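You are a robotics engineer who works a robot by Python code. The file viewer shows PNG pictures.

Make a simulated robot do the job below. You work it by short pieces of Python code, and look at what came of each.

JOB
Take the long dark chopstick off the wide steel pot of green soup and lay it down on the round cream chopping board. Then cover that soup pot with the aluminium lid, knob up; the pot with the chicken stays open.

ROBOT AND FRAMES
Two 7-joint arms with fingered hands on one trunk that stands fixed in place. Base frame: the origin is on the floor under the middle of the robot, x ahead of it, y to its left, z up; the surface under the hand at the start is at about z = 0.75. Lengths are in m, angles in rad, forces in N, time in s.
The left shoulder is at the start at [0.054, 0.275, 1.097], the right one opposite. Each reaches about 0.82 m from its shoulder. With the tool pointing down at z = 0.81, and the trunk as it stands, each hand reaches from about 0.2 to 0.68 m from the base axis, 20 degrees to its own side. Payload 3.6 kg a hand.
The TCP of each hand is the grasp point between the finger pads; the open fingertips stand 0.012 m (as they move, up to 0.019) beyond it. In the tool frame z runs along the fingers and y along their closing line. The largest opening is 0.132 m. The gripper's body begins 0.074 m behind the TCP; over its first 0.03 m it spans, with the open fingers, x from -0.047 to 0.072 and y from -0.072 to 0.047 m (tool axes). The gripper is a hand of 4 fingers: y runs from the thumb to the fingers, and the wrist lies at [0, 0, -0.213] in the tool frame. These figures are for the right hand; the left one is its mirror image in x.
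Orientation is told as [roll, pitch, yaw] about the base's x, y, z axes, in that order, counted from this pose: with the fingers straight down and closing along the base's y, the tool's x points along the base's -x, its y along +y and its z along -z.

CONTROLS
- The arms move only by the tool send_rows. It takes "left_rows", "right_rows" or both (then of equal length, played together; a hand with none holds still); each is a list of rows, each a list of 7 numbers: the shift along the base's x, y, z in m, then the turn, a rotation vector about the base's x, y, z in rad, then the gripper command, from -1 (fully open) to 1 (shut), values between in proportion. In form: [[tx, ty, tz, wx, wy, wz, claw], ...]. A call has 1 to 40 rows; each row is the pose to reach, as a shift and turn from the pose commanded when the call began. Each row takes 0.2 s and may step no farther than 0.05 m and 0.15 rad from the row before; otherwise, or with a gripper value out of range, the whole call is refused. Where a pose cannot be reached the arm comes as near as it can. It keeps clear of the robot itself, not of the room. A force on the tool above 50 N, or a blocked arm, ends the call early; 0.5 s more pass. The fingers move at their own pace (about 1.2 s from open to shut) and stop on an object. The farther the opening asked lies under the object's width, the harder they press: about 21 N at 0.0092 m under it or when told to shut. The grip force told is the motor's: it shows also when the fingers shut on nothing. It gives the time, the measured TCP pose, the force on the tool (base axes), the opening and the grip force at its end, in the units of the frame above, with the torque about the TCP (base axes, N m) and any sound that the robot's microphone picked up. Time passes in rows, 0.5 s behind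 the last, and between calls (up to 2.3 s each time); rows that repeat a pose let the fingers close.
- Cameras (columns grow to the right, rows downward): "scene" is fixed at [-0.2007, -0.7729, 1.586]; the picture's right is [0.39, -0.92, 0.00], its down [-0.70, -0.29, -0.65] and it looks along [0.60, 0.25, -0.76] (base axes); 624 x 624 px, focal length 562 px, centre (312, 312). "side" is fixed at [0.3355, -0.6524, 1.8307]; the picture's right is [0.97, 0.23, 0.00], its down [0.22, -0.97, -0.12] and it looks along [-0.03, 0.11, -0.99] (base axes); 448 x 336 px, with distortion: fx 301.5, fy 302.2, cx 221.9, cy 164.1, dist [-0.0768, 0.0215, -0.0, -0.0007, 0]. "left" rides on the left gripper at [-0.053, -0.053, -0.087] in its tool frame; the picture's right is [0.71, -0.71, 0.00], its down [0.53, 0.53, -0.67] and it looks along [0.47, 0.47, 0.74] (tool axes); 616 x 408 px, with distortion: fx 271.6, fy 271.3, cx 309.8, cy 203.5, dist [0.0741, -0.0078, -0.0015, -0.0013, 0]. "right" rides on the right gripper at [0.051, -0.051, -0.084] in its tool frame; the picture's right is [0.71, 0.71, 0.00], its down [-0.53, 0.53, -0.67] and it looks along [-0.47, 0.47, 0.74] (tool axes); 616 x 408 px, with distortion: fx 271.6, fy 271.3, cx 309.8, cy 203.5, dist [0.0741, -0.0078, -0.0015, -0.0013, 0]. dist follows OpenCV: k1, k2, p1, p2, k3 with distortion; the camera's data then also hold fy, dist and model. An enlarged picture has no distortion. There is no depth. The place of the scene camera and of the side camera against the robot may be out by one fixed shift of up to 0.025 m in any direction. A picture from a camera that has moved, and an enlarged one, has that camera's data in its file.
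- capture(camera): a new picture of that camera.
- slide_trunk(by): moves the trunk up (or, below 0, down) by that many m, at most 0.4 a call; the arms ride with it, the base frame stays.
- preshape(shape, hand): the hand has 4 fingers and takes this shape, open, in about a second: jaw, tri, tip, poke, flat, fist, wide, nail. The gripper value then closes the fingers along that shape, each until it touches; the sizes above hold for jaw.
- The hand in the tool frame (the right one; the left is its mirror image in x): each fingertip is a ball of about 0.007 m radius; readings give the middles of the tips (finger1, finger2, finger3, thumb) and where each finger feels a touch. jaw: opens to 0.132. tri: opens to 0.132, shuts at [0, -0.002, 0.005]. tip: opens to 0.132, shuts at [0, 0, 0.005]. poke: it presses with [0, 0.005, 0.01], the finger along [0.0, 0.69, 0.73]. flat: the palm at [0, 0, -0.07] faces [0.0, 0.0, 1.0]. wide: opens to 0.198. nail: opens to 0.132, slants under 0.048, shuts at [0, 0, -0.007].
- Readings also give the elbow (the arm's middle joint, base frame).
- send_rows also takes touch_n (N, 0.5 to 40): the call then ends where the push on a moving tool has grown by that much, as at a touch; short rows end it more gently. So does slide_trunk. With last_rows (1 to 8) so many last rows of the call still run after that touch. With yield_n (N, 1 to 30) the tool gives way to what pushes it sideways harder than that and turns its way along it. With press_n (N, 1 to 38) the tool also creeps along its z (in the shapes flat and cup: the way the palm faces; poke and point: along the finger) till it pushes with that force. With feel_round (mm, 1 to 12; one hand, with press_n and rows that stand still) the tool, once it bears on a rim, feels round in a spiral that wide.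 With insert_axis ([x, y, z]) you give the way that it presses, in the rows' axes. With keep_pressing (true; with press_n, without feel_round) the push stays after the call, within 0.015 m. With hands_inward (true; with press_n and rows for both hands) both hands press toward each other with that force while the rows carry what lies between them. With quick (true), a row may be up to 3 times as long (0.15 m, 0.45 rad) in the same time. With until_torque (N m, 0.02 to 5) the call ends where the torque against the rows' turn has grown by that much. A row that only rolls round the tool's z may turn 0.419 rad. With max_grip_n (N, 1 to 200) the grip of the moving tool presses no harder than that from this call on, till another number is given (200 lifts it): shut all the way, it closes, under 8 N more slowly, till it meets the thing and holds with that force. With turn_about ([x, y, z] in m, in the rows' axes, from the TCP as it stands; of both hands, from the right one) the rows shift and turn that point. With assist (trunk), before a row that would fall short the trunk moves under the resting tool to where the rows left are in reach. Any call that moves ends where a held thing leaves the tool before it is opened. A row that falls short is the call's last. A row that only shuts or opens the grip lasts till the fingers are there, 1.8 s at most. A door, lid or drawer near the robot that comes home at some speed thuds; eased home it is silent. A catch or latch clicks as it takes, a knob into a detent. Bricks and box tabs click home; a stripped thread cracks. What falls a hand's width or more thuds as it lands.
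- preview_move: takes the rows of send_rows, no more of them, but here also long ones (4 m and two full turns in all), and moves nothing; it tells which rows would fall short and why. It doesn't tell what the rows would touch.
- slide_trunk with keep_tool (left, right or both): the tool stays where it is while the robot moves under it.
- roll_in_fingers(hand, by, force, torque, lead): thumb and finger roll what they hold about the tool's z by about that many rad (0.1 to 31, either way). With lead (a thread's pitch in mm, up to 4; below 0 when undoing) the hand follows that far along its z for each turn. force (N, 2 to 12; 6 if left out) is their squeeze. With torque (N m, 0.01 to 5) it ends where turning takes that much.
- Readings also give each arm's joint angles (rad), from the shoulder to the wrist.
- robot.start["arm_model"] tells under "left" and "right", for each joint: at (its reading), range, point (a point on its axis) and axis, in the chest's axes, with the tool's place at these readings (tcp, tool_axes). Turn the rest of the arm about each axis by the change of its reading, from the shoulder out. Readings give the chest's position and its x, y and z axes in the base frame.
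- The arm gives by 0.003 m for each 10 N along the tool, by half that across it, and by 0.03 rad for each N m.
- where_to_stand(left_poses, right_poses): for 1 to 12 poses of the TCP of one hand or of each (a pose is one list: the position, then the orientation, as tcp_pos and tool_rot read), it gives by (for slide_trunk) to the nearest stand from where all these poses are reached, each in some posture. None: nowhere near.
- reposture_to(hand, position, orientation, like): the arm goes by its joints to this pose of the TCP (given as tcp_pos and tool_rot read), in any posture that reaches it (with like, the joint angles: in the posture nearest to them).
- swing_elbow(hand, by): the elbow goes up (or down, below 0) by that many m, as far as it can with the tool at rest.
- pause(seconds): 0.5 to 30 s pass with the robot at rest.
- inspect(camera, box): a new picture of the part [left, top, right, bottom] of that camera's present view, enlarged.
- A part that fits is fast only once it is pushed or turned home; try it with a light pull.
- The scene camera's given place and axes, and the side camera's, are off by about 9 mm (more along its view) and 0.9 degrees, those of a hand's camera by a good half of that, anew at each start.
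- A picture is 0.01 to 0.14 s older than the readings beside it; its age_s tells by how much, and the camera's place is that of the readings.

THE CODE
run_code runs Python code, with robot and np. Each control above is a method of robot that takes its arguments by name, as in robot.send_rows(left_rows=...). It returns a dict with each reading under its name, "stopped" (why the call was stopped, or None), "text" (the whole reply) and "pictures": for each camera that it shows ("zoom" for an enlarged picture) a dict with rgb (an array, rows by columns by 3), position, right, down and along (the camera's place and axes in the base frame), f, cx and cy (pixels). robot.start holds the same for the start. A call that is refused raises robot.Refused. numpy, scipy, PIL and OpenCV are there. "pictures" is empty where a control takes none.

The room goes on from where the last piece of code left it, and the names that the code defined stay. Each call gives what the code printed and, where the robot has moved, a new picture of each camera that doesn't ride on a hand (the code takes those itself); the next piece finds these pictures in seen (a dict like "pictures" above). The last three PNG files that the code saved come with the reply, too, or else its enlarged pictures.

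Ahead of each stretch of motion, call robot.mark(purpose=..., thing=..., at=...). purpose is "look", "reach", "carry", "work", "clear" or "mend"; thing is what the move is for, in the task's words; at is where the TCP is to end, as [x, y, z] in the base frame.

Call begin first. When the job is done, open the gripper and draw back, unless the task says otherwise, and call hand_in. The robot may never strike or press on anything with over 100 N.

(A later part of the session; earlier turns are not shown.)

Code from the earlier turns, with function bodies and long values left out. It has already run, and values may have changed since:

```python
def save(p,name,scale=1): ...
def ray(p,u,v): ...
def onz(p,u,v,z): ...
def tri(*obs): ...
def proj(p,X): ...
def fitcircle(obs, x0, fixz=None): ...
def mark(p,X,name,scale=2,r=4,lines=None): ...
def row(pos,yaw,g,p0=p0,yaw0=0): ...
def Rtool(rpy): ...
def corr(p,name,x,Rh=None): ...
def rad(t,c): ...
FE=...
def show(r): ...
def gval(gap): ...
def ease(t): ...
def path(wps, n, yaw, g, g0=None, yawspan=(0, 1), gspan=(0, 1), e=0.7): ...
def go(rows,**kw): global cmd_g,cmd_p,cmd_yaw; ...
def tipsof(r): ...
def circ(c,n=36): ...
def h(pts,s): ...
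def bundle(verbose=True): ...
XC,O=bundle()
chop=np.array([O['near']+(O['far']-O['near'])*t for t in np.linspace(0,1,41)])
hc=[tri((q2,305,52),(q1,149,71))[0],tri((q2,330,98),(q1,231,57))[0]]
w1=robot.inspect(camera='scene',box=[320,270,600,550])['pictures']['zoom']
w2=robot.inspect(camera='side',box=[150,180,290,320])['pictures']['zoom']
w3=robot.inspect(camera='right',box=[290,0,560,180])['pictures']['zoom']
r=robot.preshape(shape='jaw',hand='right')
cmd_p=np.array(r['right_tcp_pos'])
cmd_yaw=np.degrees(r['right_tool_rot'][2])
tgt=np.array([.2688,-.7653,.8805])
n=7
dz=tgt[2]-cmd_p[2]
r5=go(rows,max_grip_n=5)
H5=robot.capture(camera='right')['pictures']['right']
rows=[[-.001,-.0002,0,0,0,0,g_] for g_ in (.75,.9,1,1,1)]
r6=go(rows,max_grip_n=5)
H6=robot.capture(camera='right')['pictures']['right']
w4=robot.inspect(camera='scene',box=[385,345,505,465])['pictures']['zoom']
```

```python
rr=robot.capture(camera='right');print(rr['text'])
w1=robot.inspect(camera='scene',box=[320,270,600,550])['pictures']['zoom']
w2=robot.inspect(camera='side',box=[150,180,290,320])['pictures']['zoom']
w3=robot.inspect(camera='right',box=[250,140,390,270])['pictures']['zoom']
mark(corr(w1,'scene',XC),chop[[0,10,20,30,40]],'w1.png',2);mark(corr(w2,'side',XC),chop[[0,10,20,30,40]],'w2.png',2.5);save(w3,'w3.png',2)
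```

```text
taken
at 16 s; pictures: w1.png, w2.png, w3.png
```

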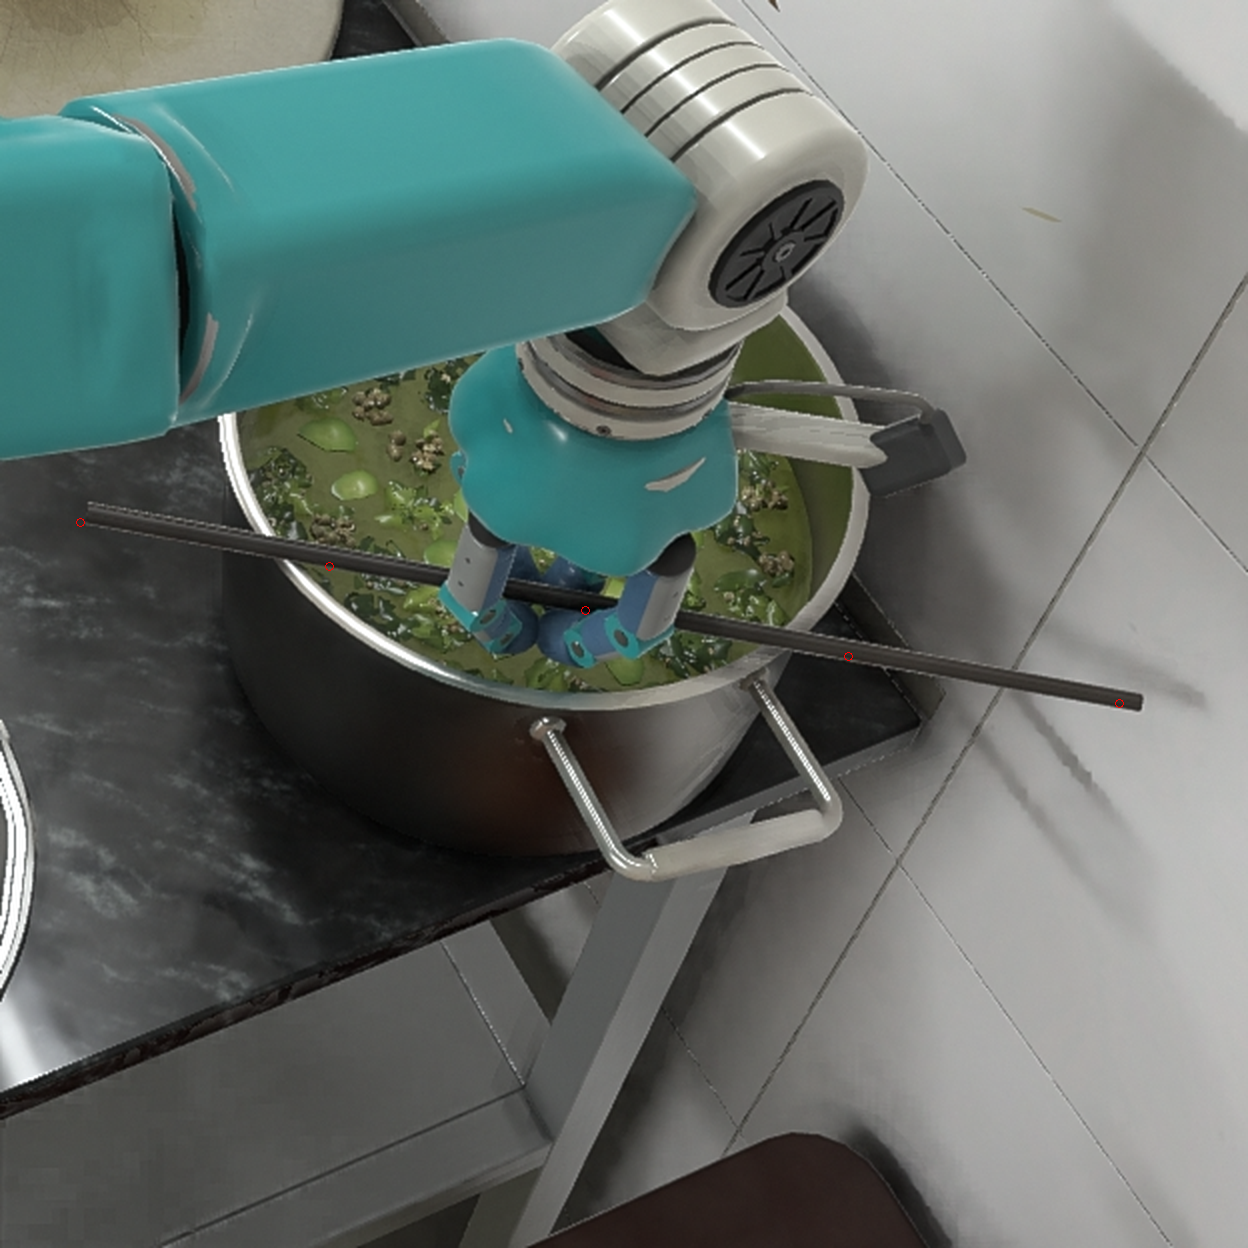

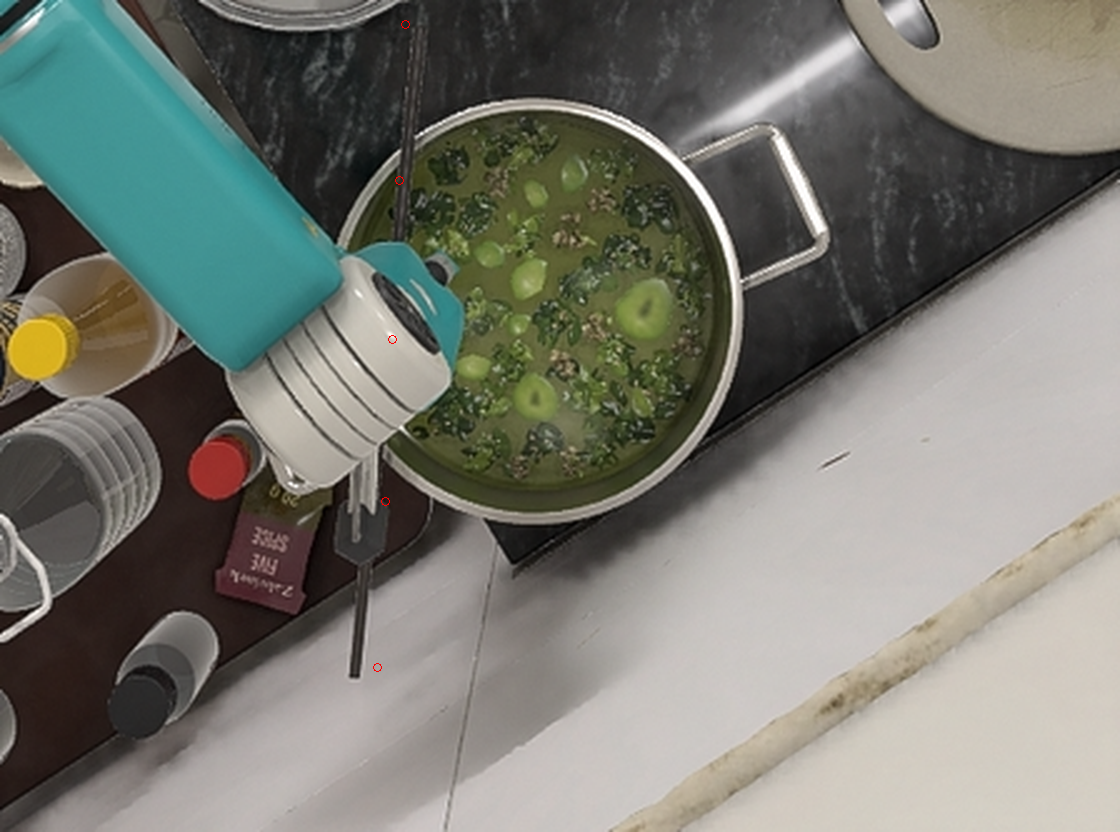

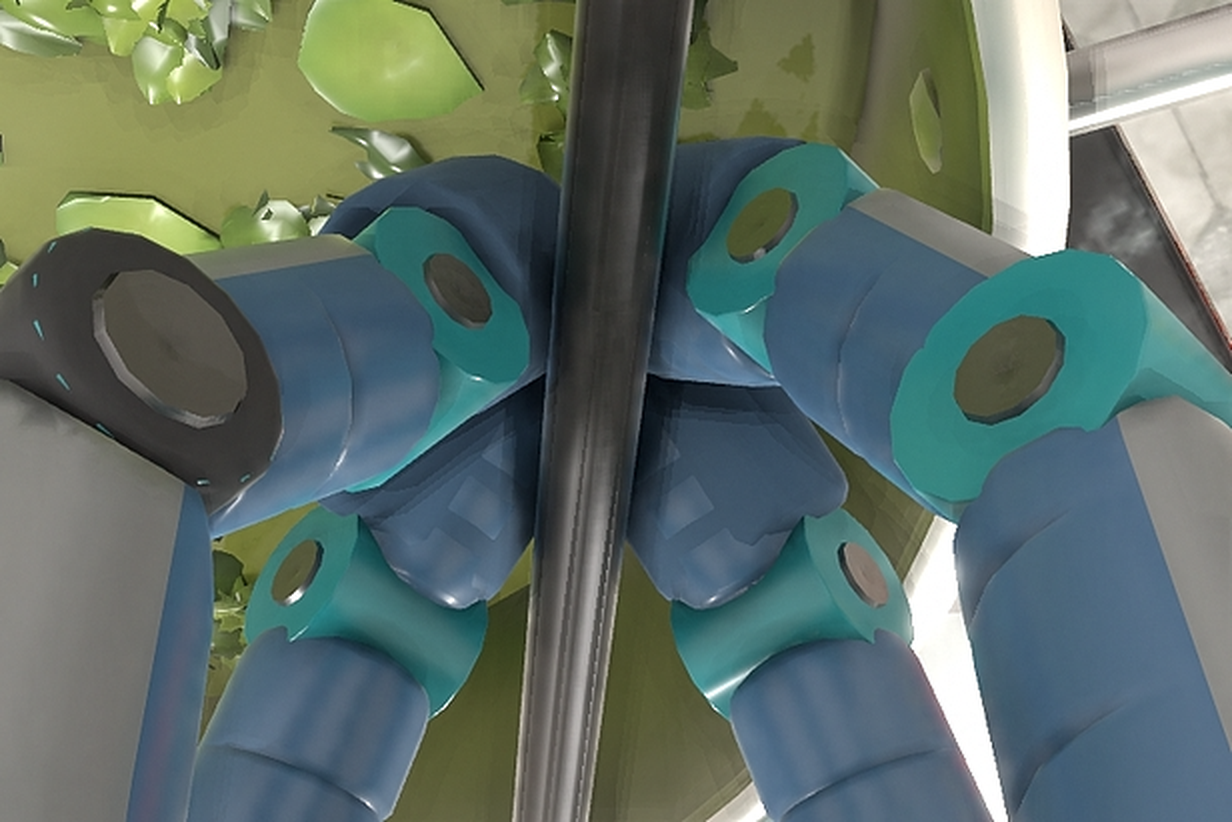

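```python
qa=corr(w1,'scene',XC);qb=corr(w2,'side',XC)
N=tri((qa,*h([(88,512)],2)[0]),(qb,*h([(422,26)],2.5)[0]));F=tri((qa,*h([(1141,702)],2)[0]),(qb,*h([(355,677)],2.5)[0]))
print(N,F,np.linalg.norm(N[0]-F[0]))
print('before',tri((qa,*h([(80,522)],2)[0]),(qb,*h([(404,23)],2.5)[0])),tri((qa,*h([(1119,700)],2)[0]),(qb,*h([(379,667)],2.5)[0])))
r7=robot.pause(seconds=0.6);show(r7);print(r7.get('right_mean force'))
w3=robot.inspect(camera='right',box=[250,140,390,270])['pictures']['zoom'];save(w3,'w3.png',2)
w1=robot.inspect(camera='scene',box=[320,270,600,550])['pictures']['zoom'];mark(corr(w1,'scene',XC),[N[0],F[0]],'w1.png',2)
```

```text
(array([ 0.248 , -0.6155,  0.8709]), [0.0005, 0.0005]) (array([ 0.2917, -0.9422,  0.8927]), [0.0001, 0.0001]) 0.33034863827754235
before (array([ 0.2388, -0.616 ,  0.8778]), [0.0003, 0.0003]) (array([ 0.3018, -0.9401,  0.8763]), [0.0002, 0.0002])
stopped None t 16.6
right_tcp_pos [0.2687, -0.7648, 0.8808]
right_tool_rot [0.002, -0.001, 0.978]
right_ft_force [0.0, -0.3, 0.1]
right_torque [-0.03, -0.03, -0.06]
right_finger_gap 0.0001
right_grip_force 4.6
right_fingertips [[0.0075, 0.0001, 0.0063], [0.0004, 0.0054, 0.0044], [-0.0075, 0.0, 0.0052], [-0.0004, -0.0056, 0.0064]]
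right_joint angles [0.553, 1.953, -1.091, 1.164, -0.962, 1.234, -0.058]
right_elbow [0.0621, -0.5799, 1.1736]
chest position [0.013, -0.0003, 1.0738]
[] []
[-0.05, -0.05, 0.03]
at 17 s; pictures: scene, side, w3.png, w1.png
```

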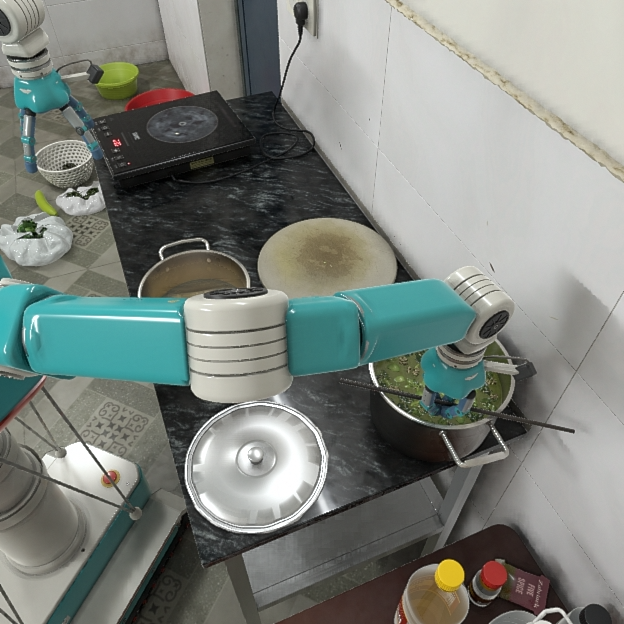

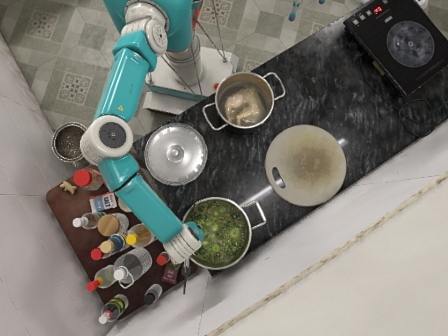

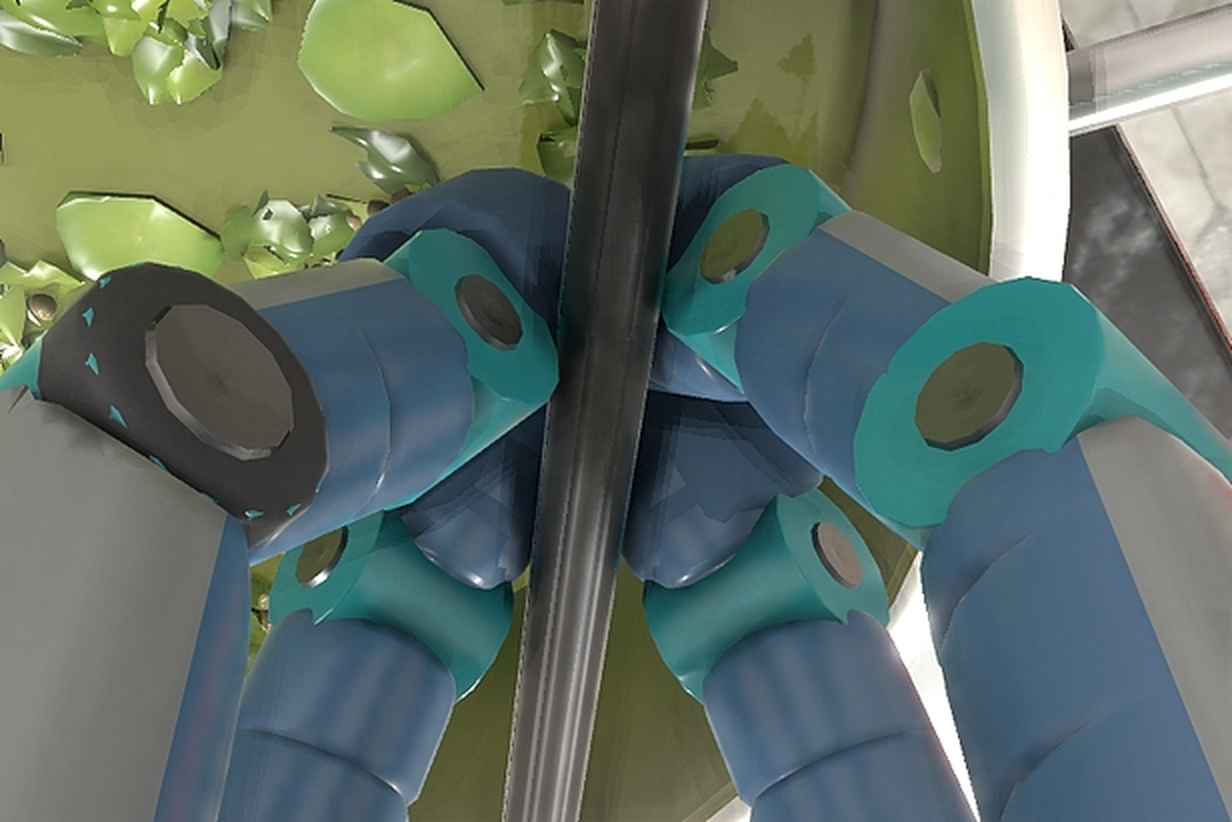

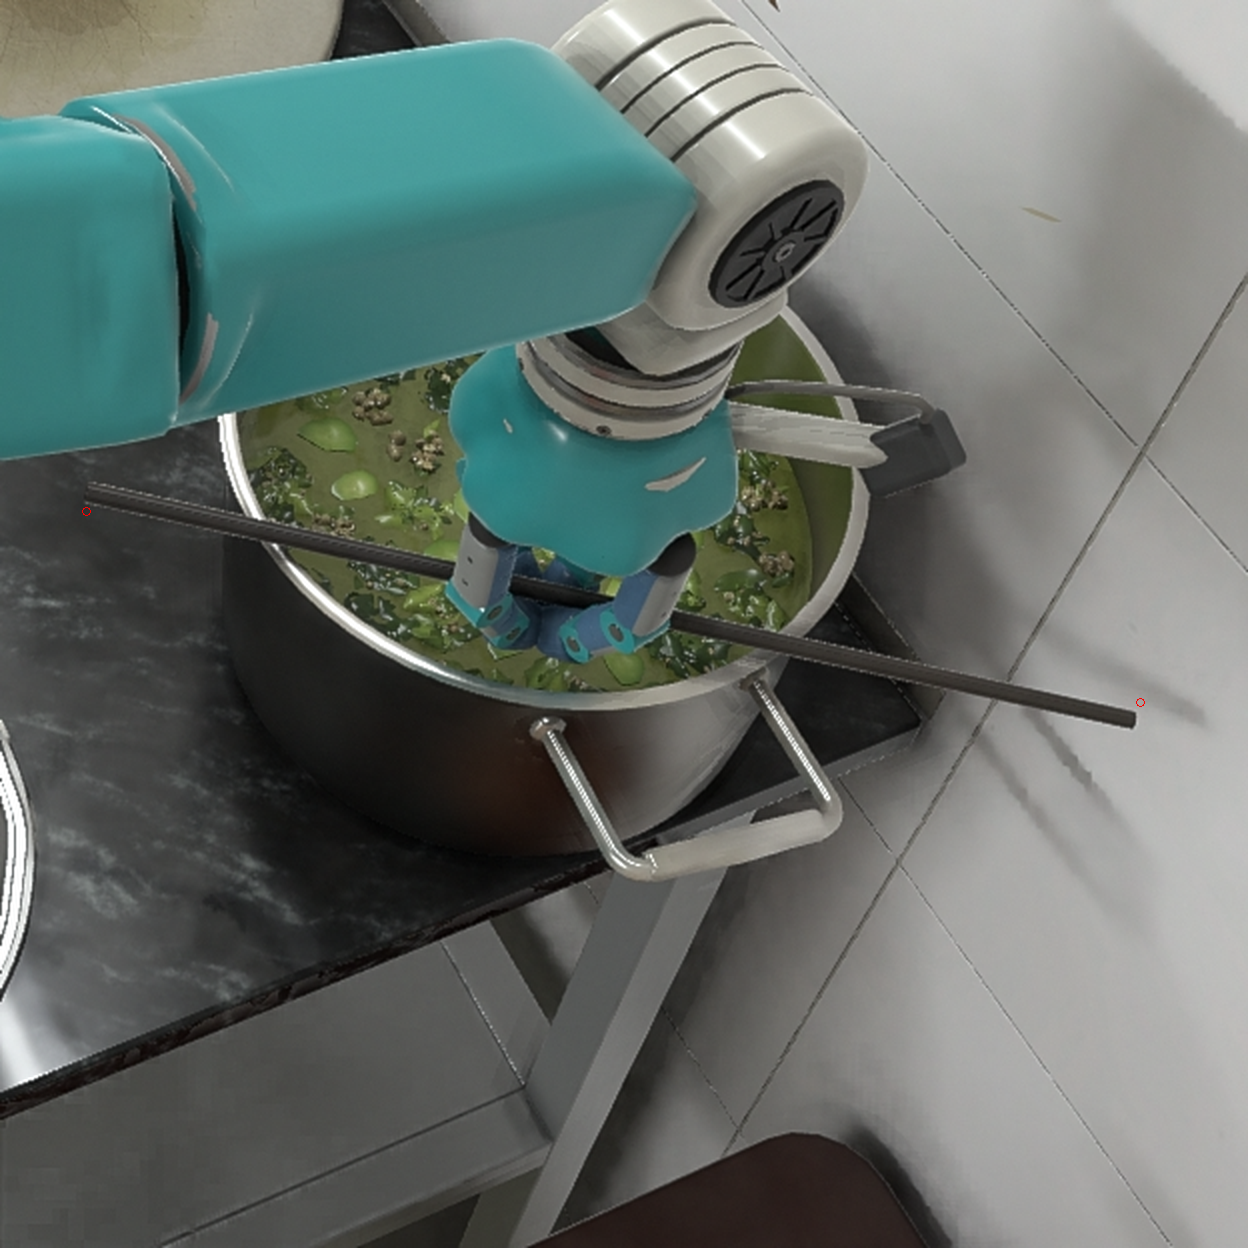

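```python
w2=robot.inspect(camera='side',box=[150,180,290,320])['pictures']['zoom'];mark(corr(w2,'side',XC),[N[0],F[0]],'w2.png',2.5)
w5=robot.inspect(camera='side',box=[160,185,225,233])['pictures']['zoom'];save(w5,'w5.png',2)
H7=robot.capture(camera='right')['pictures']['right'];save(H7,'h7.png',2)
print(r7['text'])
```

```text
clock: 16.6
left_tcp_pos: [0.4174, -0.0349, 1.0465]
left_tool_rot: [-0.001, 0.001, -0.001]
left_ft_force: [-0.1, -0.4, 0.7]
left_mean force: [0.15, -0.02, -0.12]
left_torque: [0.02, 0.01, 0.02]
left_finger_gap: 0.1316
left_grip_force: 0.1
left_shape: jaw
left_fingertips: [[-0.0728, -0.0002, 0.0045], [0.0, 0.0726, 0.0046], [0.0725, -0.0001, 0.0052], [0.0, -0.0735, 0.0044]]
left_joint angles: [1.909, 0.372, -1.107, 1.353, -1.326, 1.794, -0.136]
left_elbow: [0.3492, 0.2368, 1.1919]
right_tcp_pos: [0.2687, -0.7648, 0.8808]
right_tool_rot: [0.002, -0.001, 0.978]
right_ft_force: [0.0, -0.3, 0.1]
right_mean force: [-0.05, -0.05, 0.03]
right_torque: [-0.03, -0.03, -0.06]
right_finger_gap: 0.0001
right_grip_force: 4.6
right_shape: jaw
right_fingertips: [[0.0075, 0.0001, 0.0063], [0.0004, 0.0054, 0.0044], [-0.0075, 0.0, 0.0052], [-0.0004, -0.0056, 0.0064]]
right_joint angles: [0.553, 1.953, -1.091, 1.164, -0.962, 1.234, -0.058]
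right_elbow: [0.0621, -0.5799, 1.1736]
trunk travel left (down, up): [-0.351, 0.325]
chest position: [0.013, -0.0003, 1.0738]
chest axes: [[0.998, 0.0, -0.0627], [0.0, 1.0, 0.0001], [0.0627, -0.0001, 0.998]]
at 17 s; pictures: w2.png, w5.png, h7.png
```

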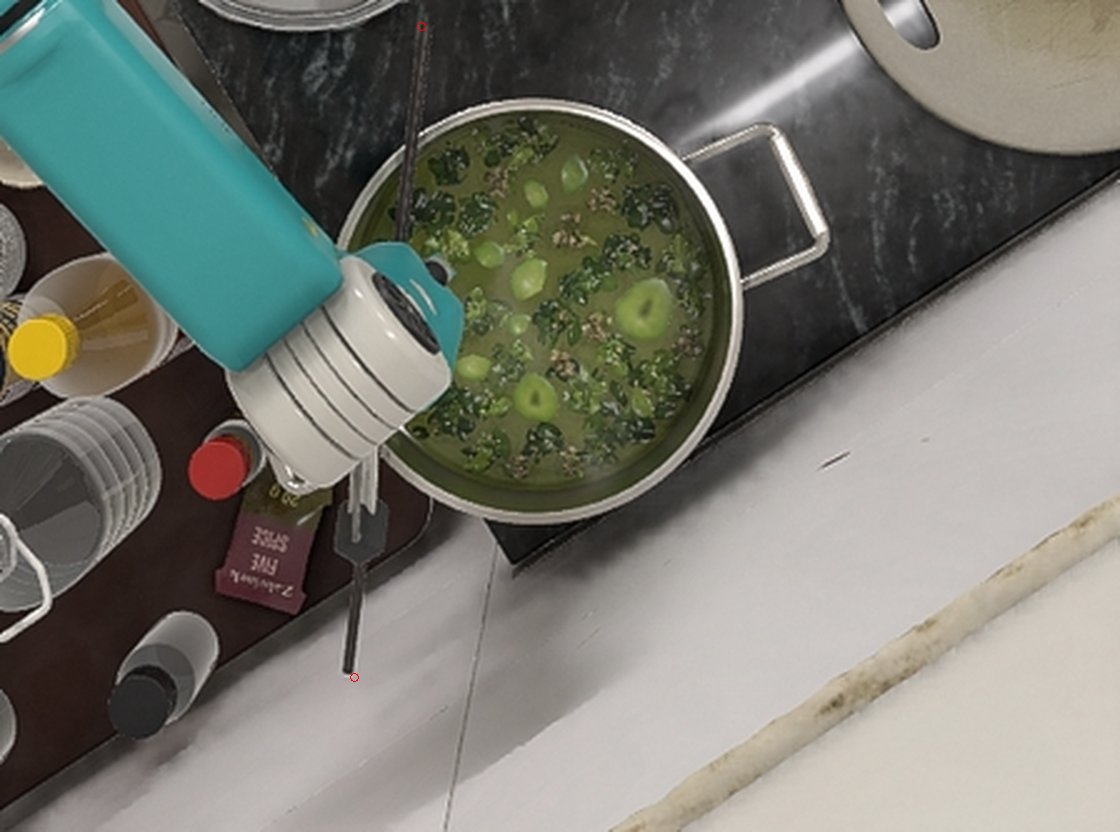

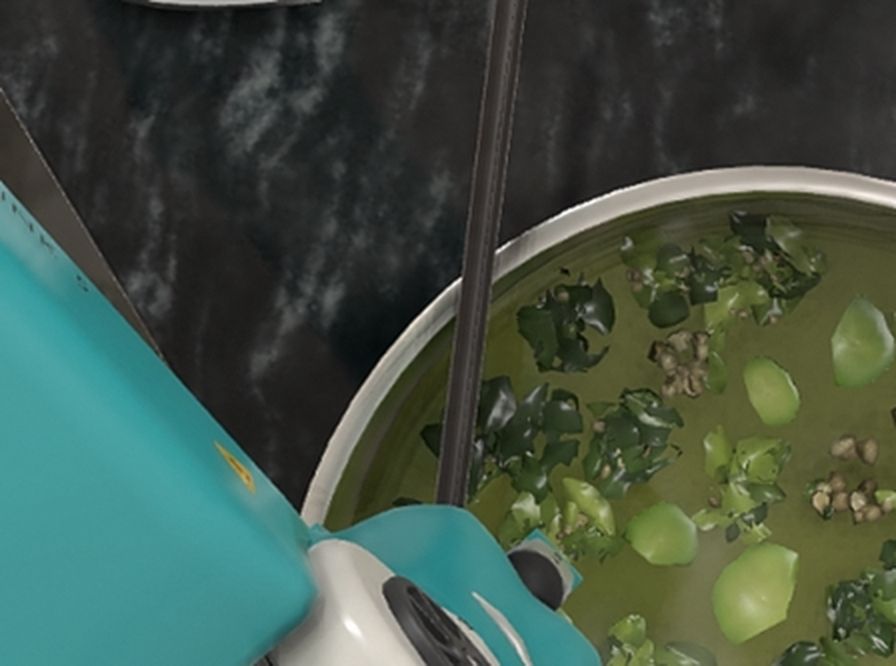

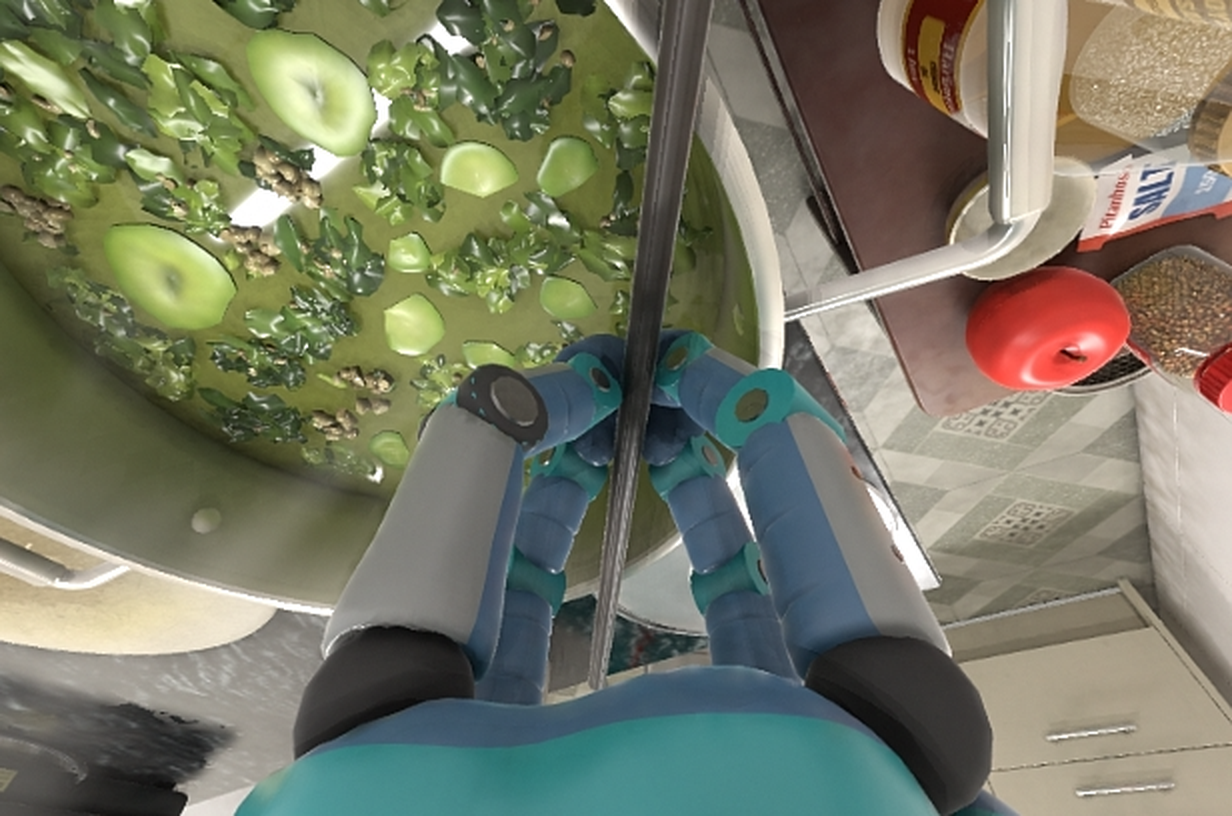

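```python
qa=corr(w1,'scene',XC);qb=corr(w2,'side',XC)
N=tri((qa,*h([(86,492)],2)[0]),(qb,*h([(425,24)],2.5)[0]));F=tri((qa,*h([(1135,720)],2)[0]),(qb,*h([(348,673)],2.5)[0]))
print(N,F,np.linalg.norm(N[0]-F[0]))
for s in (.07,.15,.23): print(s,N[0]+(F[0]-N[0])*s/.33)
print(np.degrees(np.arctan2(*(N[0]-F[0])[[1,0]])))
```

```text
(array([ 0.25 , -0.614,  0.879]), [0.0002, 0.0002]) (array([ 0.2876, -0.9423,  0.8885]), [0.0, 0.0]) 0.3305683203678062
0.07 [ 0.2579 -0.6837  0.881 ]
0.15 [ 0.2671 -0.7633  0.8833]
0.23 [ 0.2762 -0.8428  0.8856]
96.53235423632938
at 17 s; pictures: none, as the robot has not moved
```

```python
robot.mark(purpose='carry',thing='long dark chopstick',at=[0.604,-0.452,0.771])
cmd_p=np.array([.2685,-.7652,.8805]);cmd_yaw=56.
rows=path([[.2685,-.763,.913]],6,56,1)
r8=go(rows)
w1=robot.inspect(camera='scene',box=[320,270,600,550])['pictures']['zoom'];w2=robot.inspect(camera='side',box=[150,180,290,320])['pictures']['zoom']
d=np.array(r8['right_tcp_pos'])-r7['right_tcp_pos']
mark(corr(w1,'scene',XC),[N[0]+d,F[0]+d],'w1.png',2);mark(corr(w2,'side',XC),[N[0]+d,F[0]+d],'w2.png',2.5)
```

```text
max step 0.0071181044798078975 0.0
stopped None t 18.3
right_tcp_pos [0.268, -0.7609, 0.9128]
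right_tool_rot [0.002, -0.001, 0.978]
right_ft_force [-0.8, 0.2, 0.4]
right_torque [0.0, 0.02, -0.01]
right_finger_gap 0.0001
right_grip_force 5.1
right_fingertips [[0.0075, 0.0001, 0.0063], [0.0001, 0.006, 0.0053], [-0.0065, 0.0, 0.0057], [-0.0004, -0.0056, 0.0064]]
right_joint angles [0.576, 1.997, -1.052, 1.171, -0.97, 1.304, -0.047]
right_elbow [0.0519, -0.5748, 1.1858]
chest position [0.013, -0.0003, 1.0738]
["right joints allow a turn about the tool's z of: [2.967, -2.967]"] []
at 18 s; pictures: scene, side, w1.png, w2.png
```

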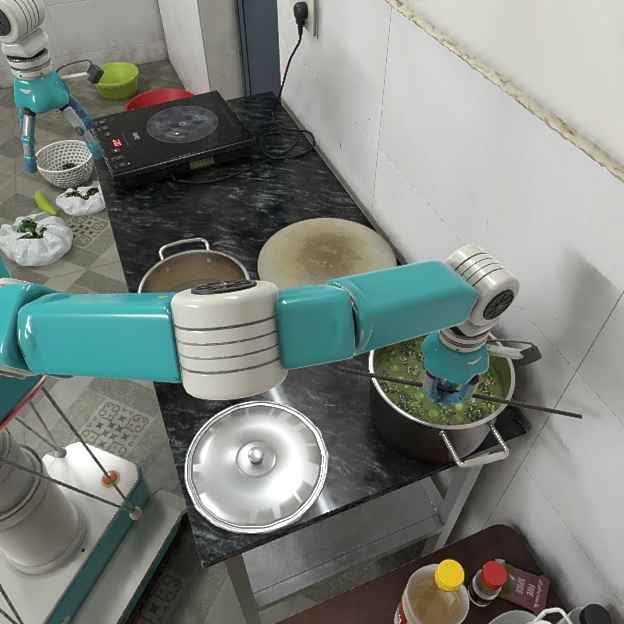

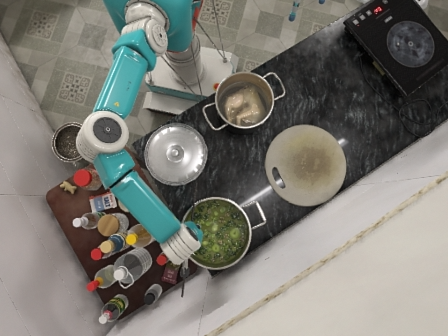

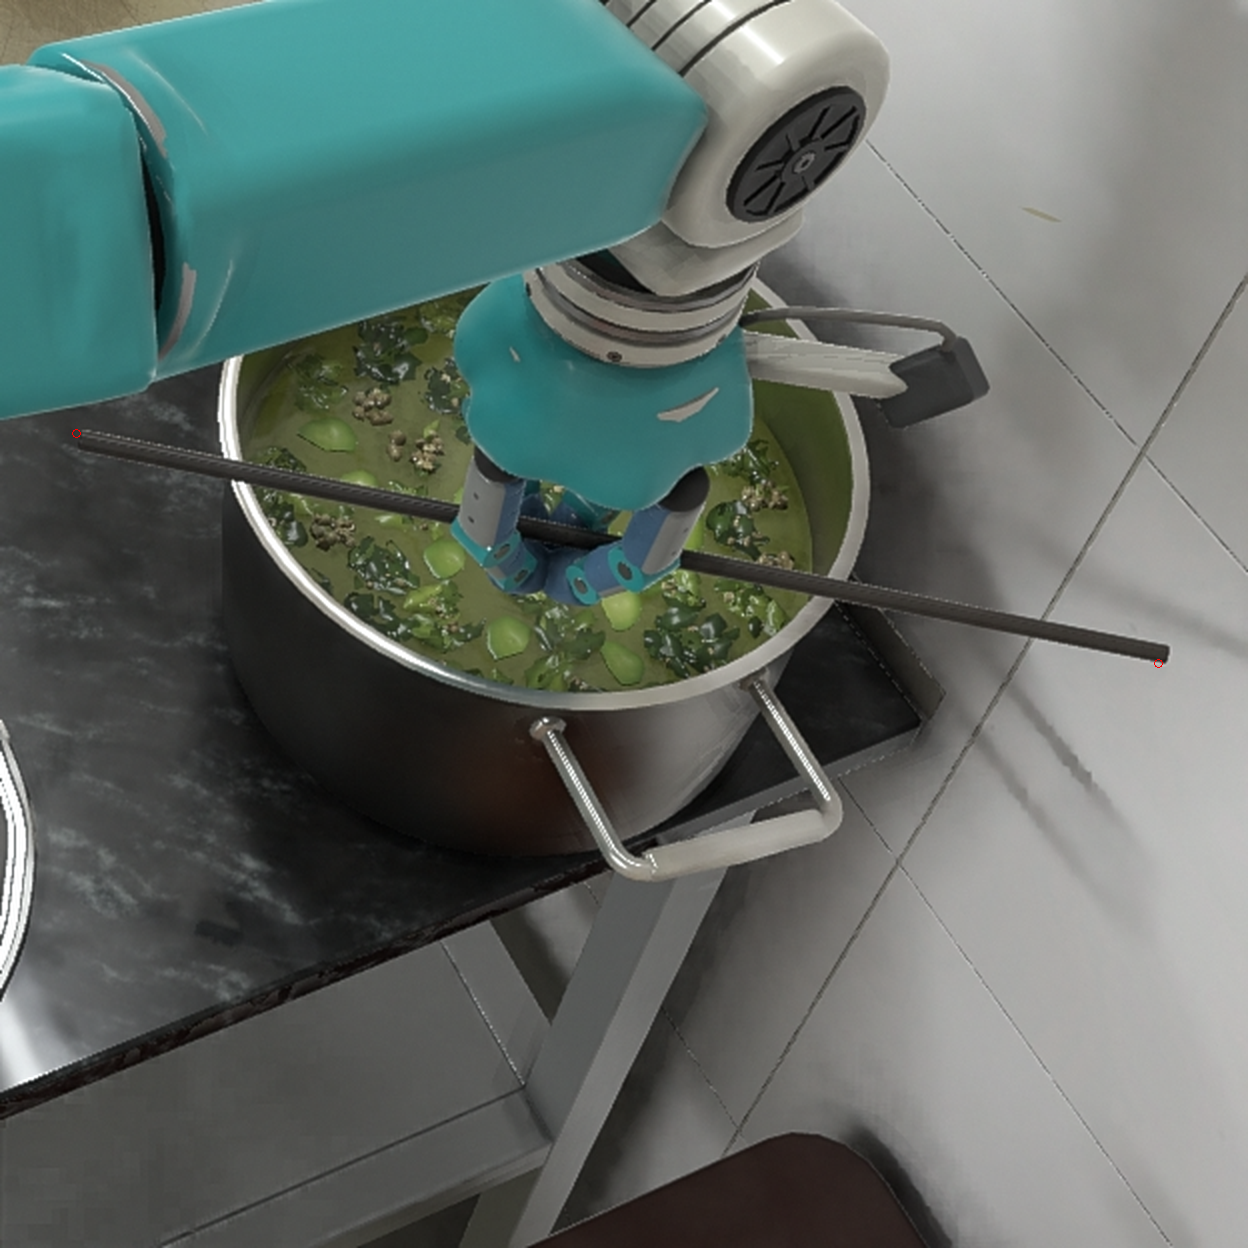

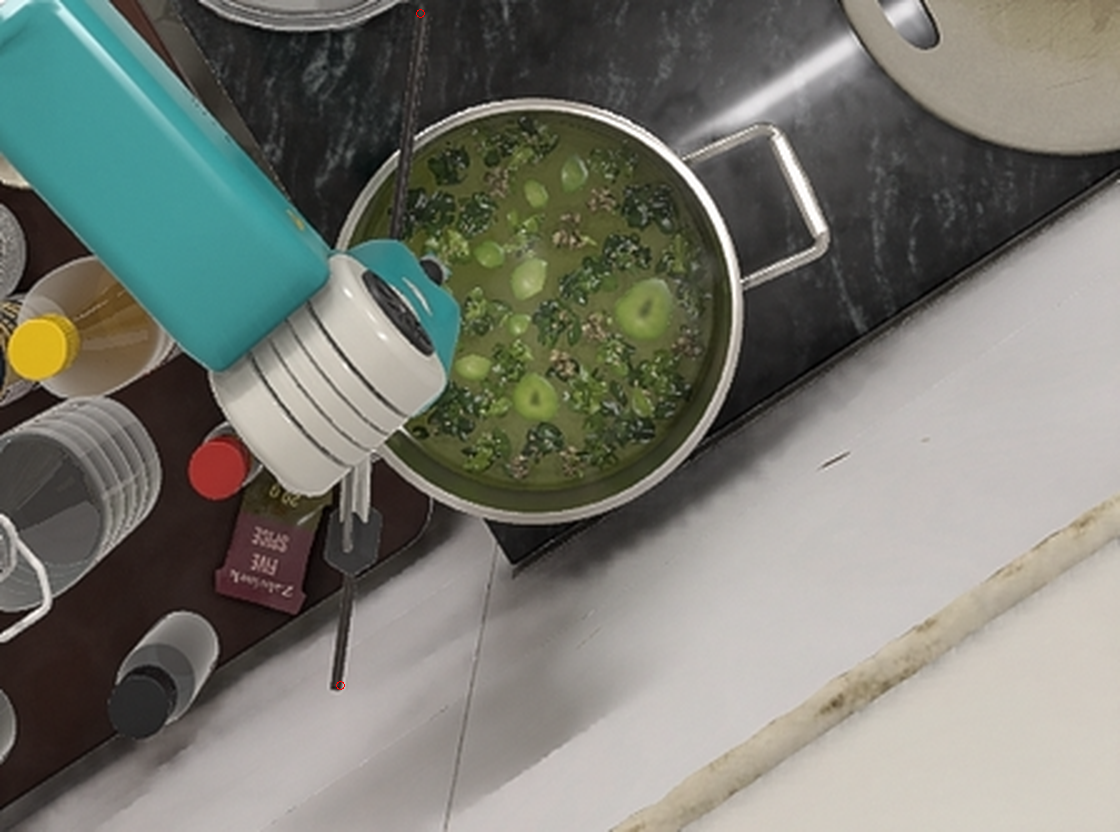

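```python
cmd_p=np.array([.2682,-.7618,.913])
rows=path([[.33,-.69,.935],[.52,-.515,.935],[.598,-.456,.88],[.604,-.452,.786]],28,6,1,yawspan=(0.02,.7),e=.9)
for w in rows[::2]:
    p=cmd_p+w[:3];a=np.radians(cmd_yaw+40)+w[5];d=np.array([np.cos(a),np.sin(a),0]);f=p-.183*d+[0,0,.01];n=p+.147*d
    print(p,round(np.degrees(a)),'wall %.3f'%((f[1]-f[0]+1.2665)/1.414),'handle %.3f'%min(np.linalg.norm(f-c) for c in hc))
t=robot.preview_move(right_rows=rows+[list(np.array(rows[-1])+[0,0,-.02,0,0,0,0])])['text'];print(t)
if 'every row' in t:
    r9=go(rows)
    H9=robot.capture(camera='right')['pictures']['right']; save(H9,'h9.png',2)
    w1=robot.inspect(camera='scene',box=[235,170,425,360])['pictures']['zoom'];w2=robot.inspect(camera='side',box=[235,112,375,217])['pictures']['zoom']
    save(w1,'w1.png',2);save(w2,'w2.png',2.5)
```

```text
max step 0.03126430503914143 0.054921060634530616
[ 0.2706 -0.7589  0.9141] 95 wall 0.027 handle 0.332
[ 0.2818 -0.7451  0.9197] 91 wall 0.037 handle 0.325
[ 0.3009 -0.7224  0.9286] 86 wall 0.051 handle 0.308
[ 0.3272 -0.693   0.9349] 81 wall 0.068 handle 0.282
[ 0.3607 -0.6586  0.935 ] 74 wall 0.085 handle 0.247
[ 0.4001 -0.6204  0.935 ] 68 wall 0.102 handle 0.207
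[ 0.4431 -0.5808  0.935 ] 62 wall 0.118 handle 0.160
[ 0.4869 -0.5427  0.935 ] 56 wall 0.132 handle 0.115
[ 0.5288 -0.5079  0.9341] 51 wall 0.143 handle 0.084
[ 0.5748 -0.4729  0.9114] 47 wall 0.148 handle 0.060
[ 0.5981 -0.4559  0.8792] 46 wall 0.147 handle 0.057
[ 0.602  -0.4534  0.8452] 46 wall 0.146 handle 0.058
[ 0.6036 -0.4523  0.8125] 46 wall 0.146 handle 0.074
[ 0.604  -0.452   0.7908] 46 wall 0.146 handle 0.089
every row is in reach
right fingertips at the last pose, as now bent (base frame): [[0.597, -0.453, 0.759], [0.603, -0.447, 0.759], [0.611, -0.452, 0.759], [0.604, -0.459, 0.759]]
stopped None t 24.4
right_tcp_pos [0.6042, -0.4535, 0.7853]
right_tool_rot [-0.002, -0.001, 0.104]
right_ft_force [-0.8, 0.2, -0.3]
right_torque [0.02, 0.04, 0.0]
right_finger_gap 0.0001
right_grip_force 4.9
right_fingertips [[0.0075, 0.0001, 0.0063], [0.0001, 0.006, 0.0053], [-0.0065, 0.0, 0.0057], [-0.0004, -0.0056, 0.0064]]
right_joint angles [1.199, 0.855, -0.979, 0.712, -1.772, 1.491, 1.527]
right_elbow [0.315, -0.4427, 1.0268]
chest position [0.0145, -0.0013, 1.0733]
["right joints allow a turn about the tool's z of: [1.396, -4.538]"] []
at 24 s; pictures: scene, side, h9.png, w1.png, w2.png
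```

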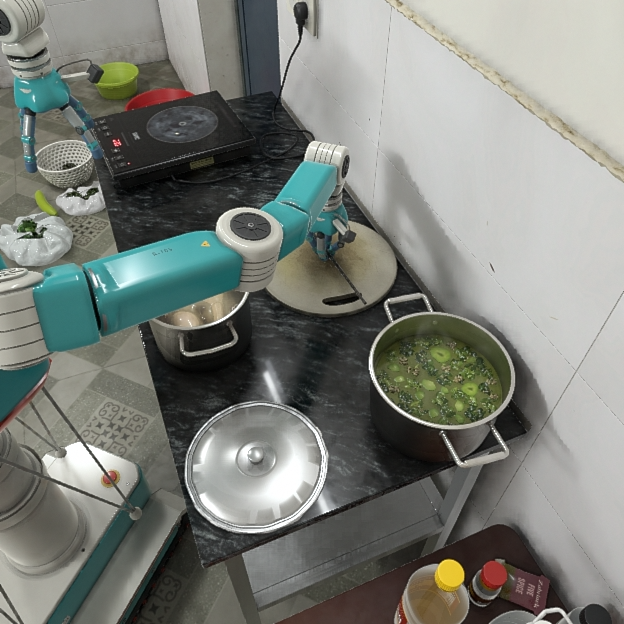

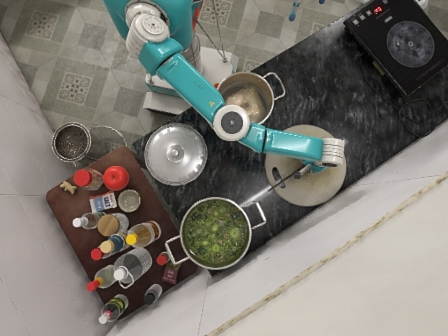

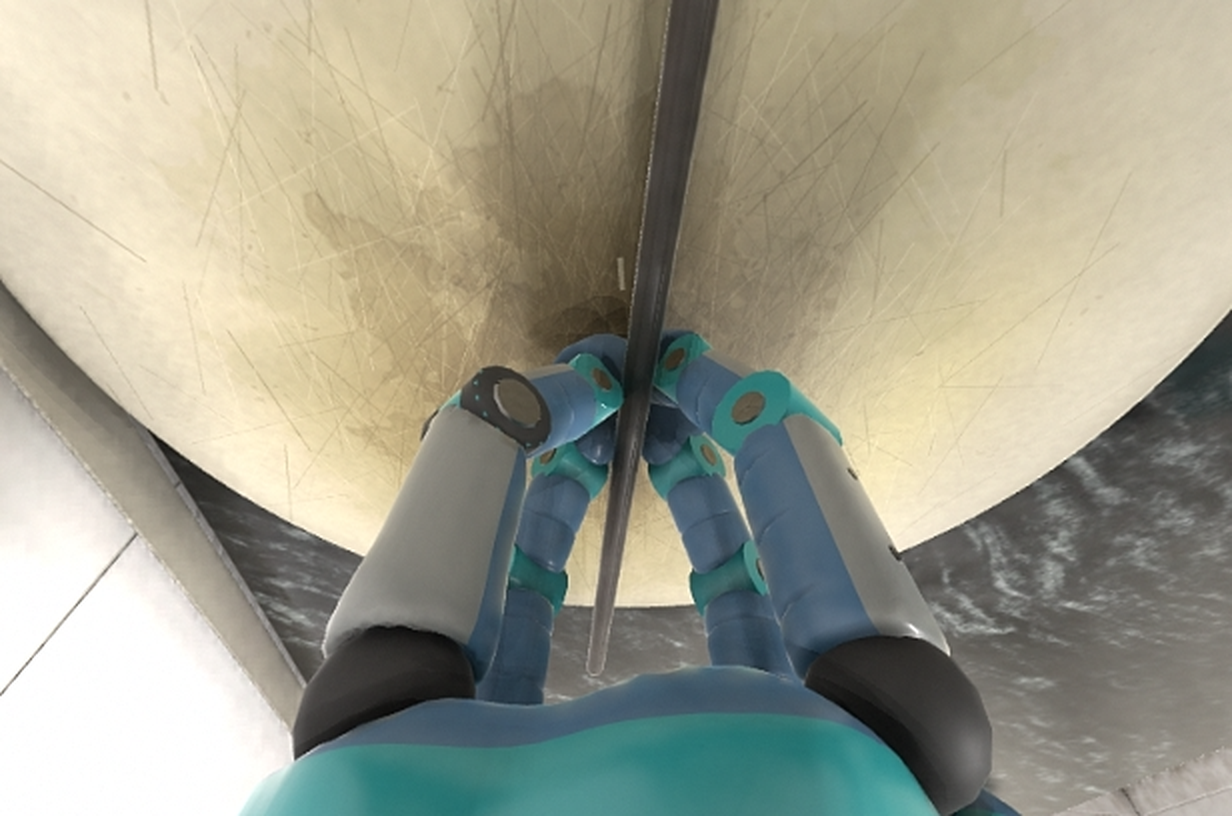

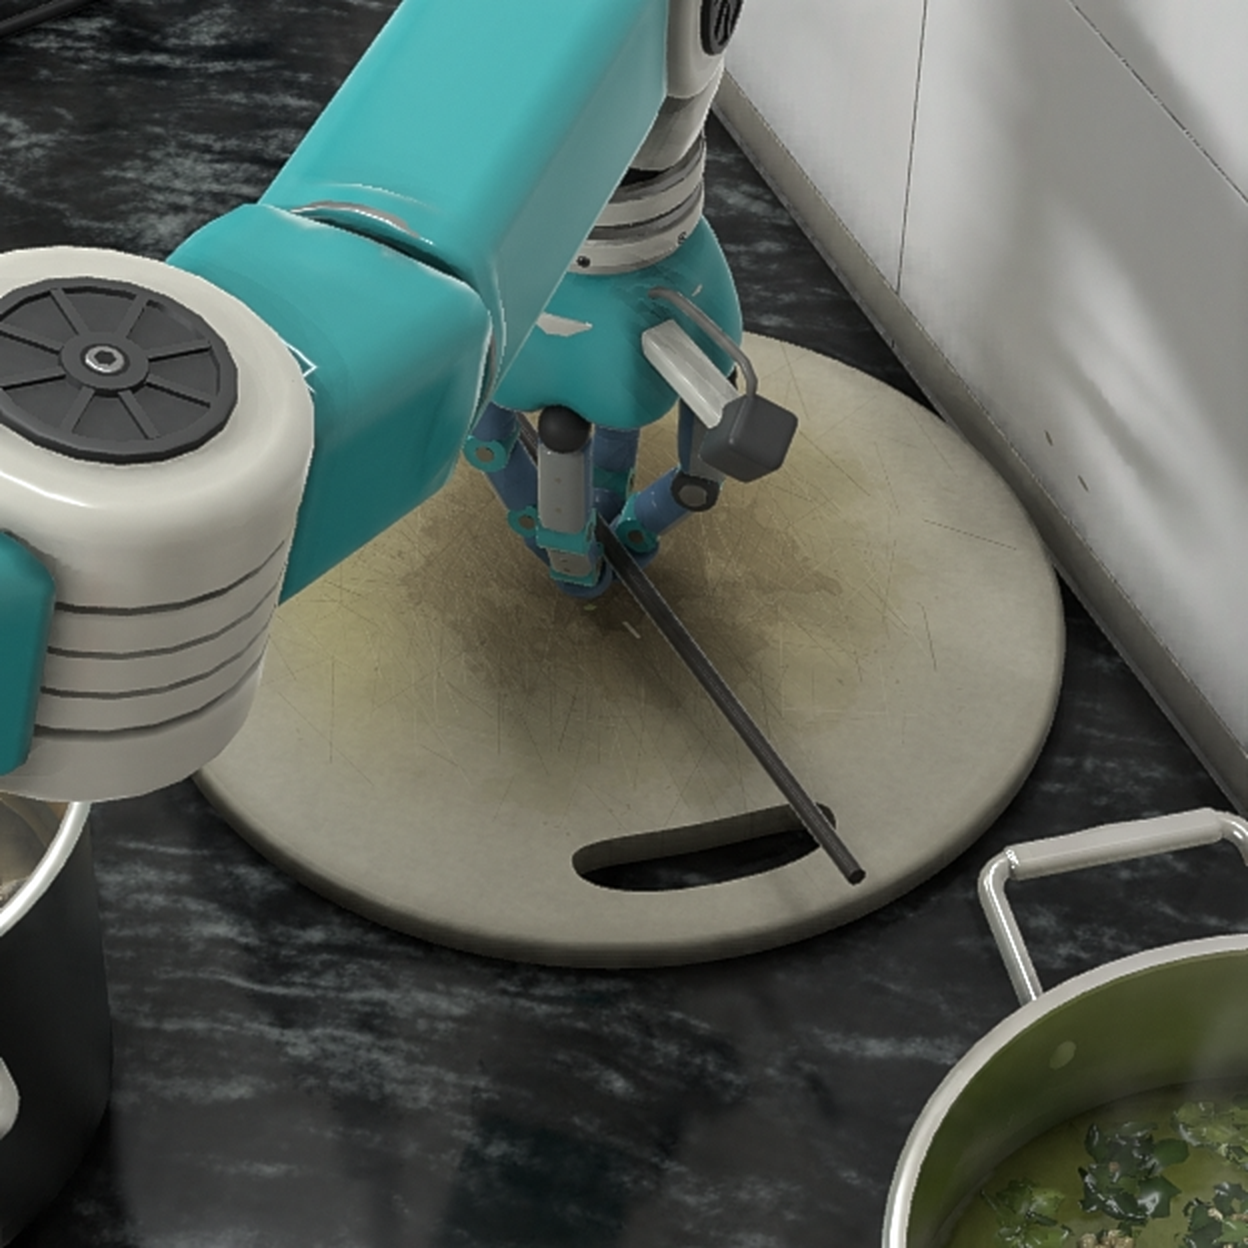

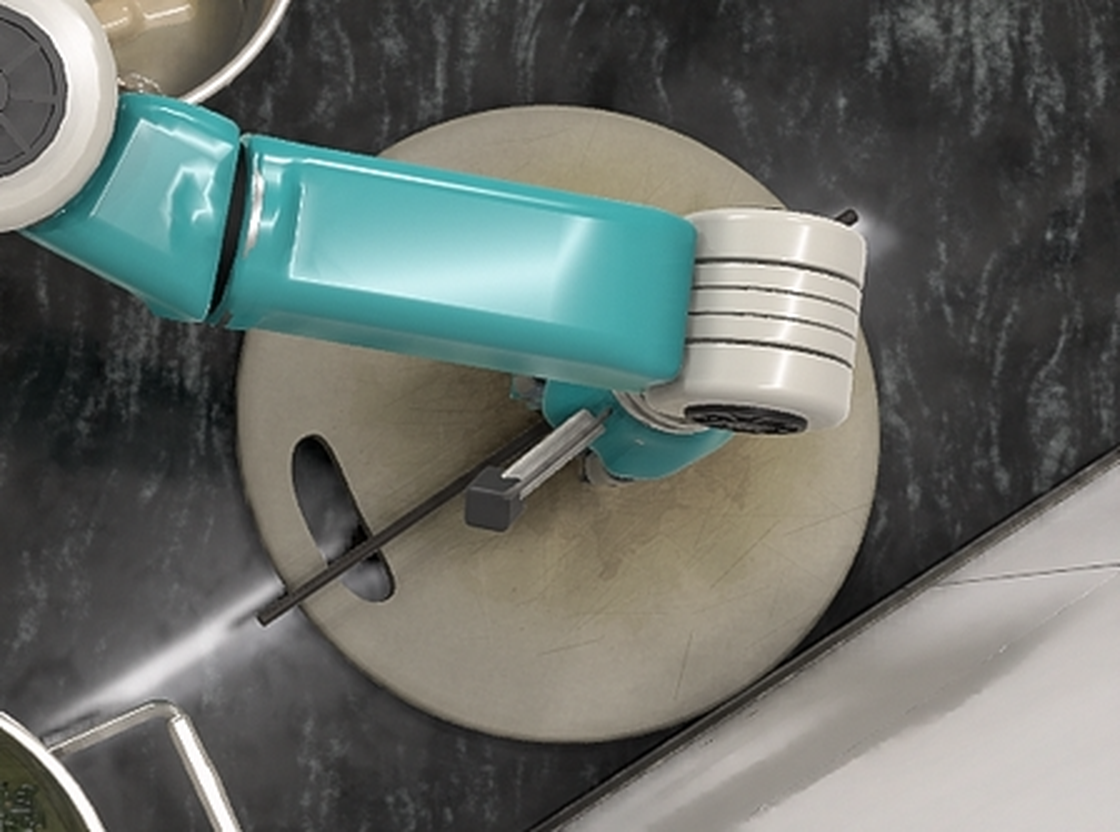

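```python
FE['sliver'].append(('hand',H9,*h([(621,273)],2)[0]))
XC,O=bundle(False);print(O['sliver'],O['speck'],O['pot'],O['lid'],O['knob'])
cmd_p=np.array([.6042,-.453,.7855])
rows=[[.003*f,.003*f,-.0125*f,0,0,0,1] for f in (.35,.7,.9,1)]
r10=go(rows,touch_n=2.5)
print(r10.get('right_touch'))
```

```text
[ 0.5931 -0.4711  0.7577] [ 0.5975 -0.4553  0.7576] [ 0.3408 -0.747   0.87    0.1095] [ 0.1409 -0.5213  0.7492  0.1127] [ 0.141  -0.5217  0.7745]
stopped stopped in row 4 (right hand): the force on the tool changed by as much as was asked; the commanded pose now lies on the row's line, as far along as the tool got t 25.7
right_tcp_pos [0.6055, -0.4505, 0.7762]
right_tool_rot [-0.003, -0.002, 0.101]
right_ft_force [-0.9, 0.6, 1.1]
right_torque [-0.01, 0.01, 0.04]
right_finger_gap 0.0001
right_grip_force 4.8
right_fingertips [[0.0075, 0.0001, 0.0063], [0.0001, 0.006, 0.0053], [-0.0065, 0.0, 0.0057], [-0.0004, -0.0056, 0.0064]]
right_joint angles [1.199, 0.831, -0.986, 0.677, -1.775, 1.471, 1.517]
right_elbow [0.3179, -0.4336, 1.0256]
chest position [0.0143, -0.0013, 1.0733]
["right joints allow a turn about the tool's z of: [1.396, -4.538]", "stopped in row 4 (right hand): the force on the tool changed by as much as was asked; the commanded pose now lies on the row's line, as far along as the tool got"] []
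None
at 26 s; pictures: scene, side
```

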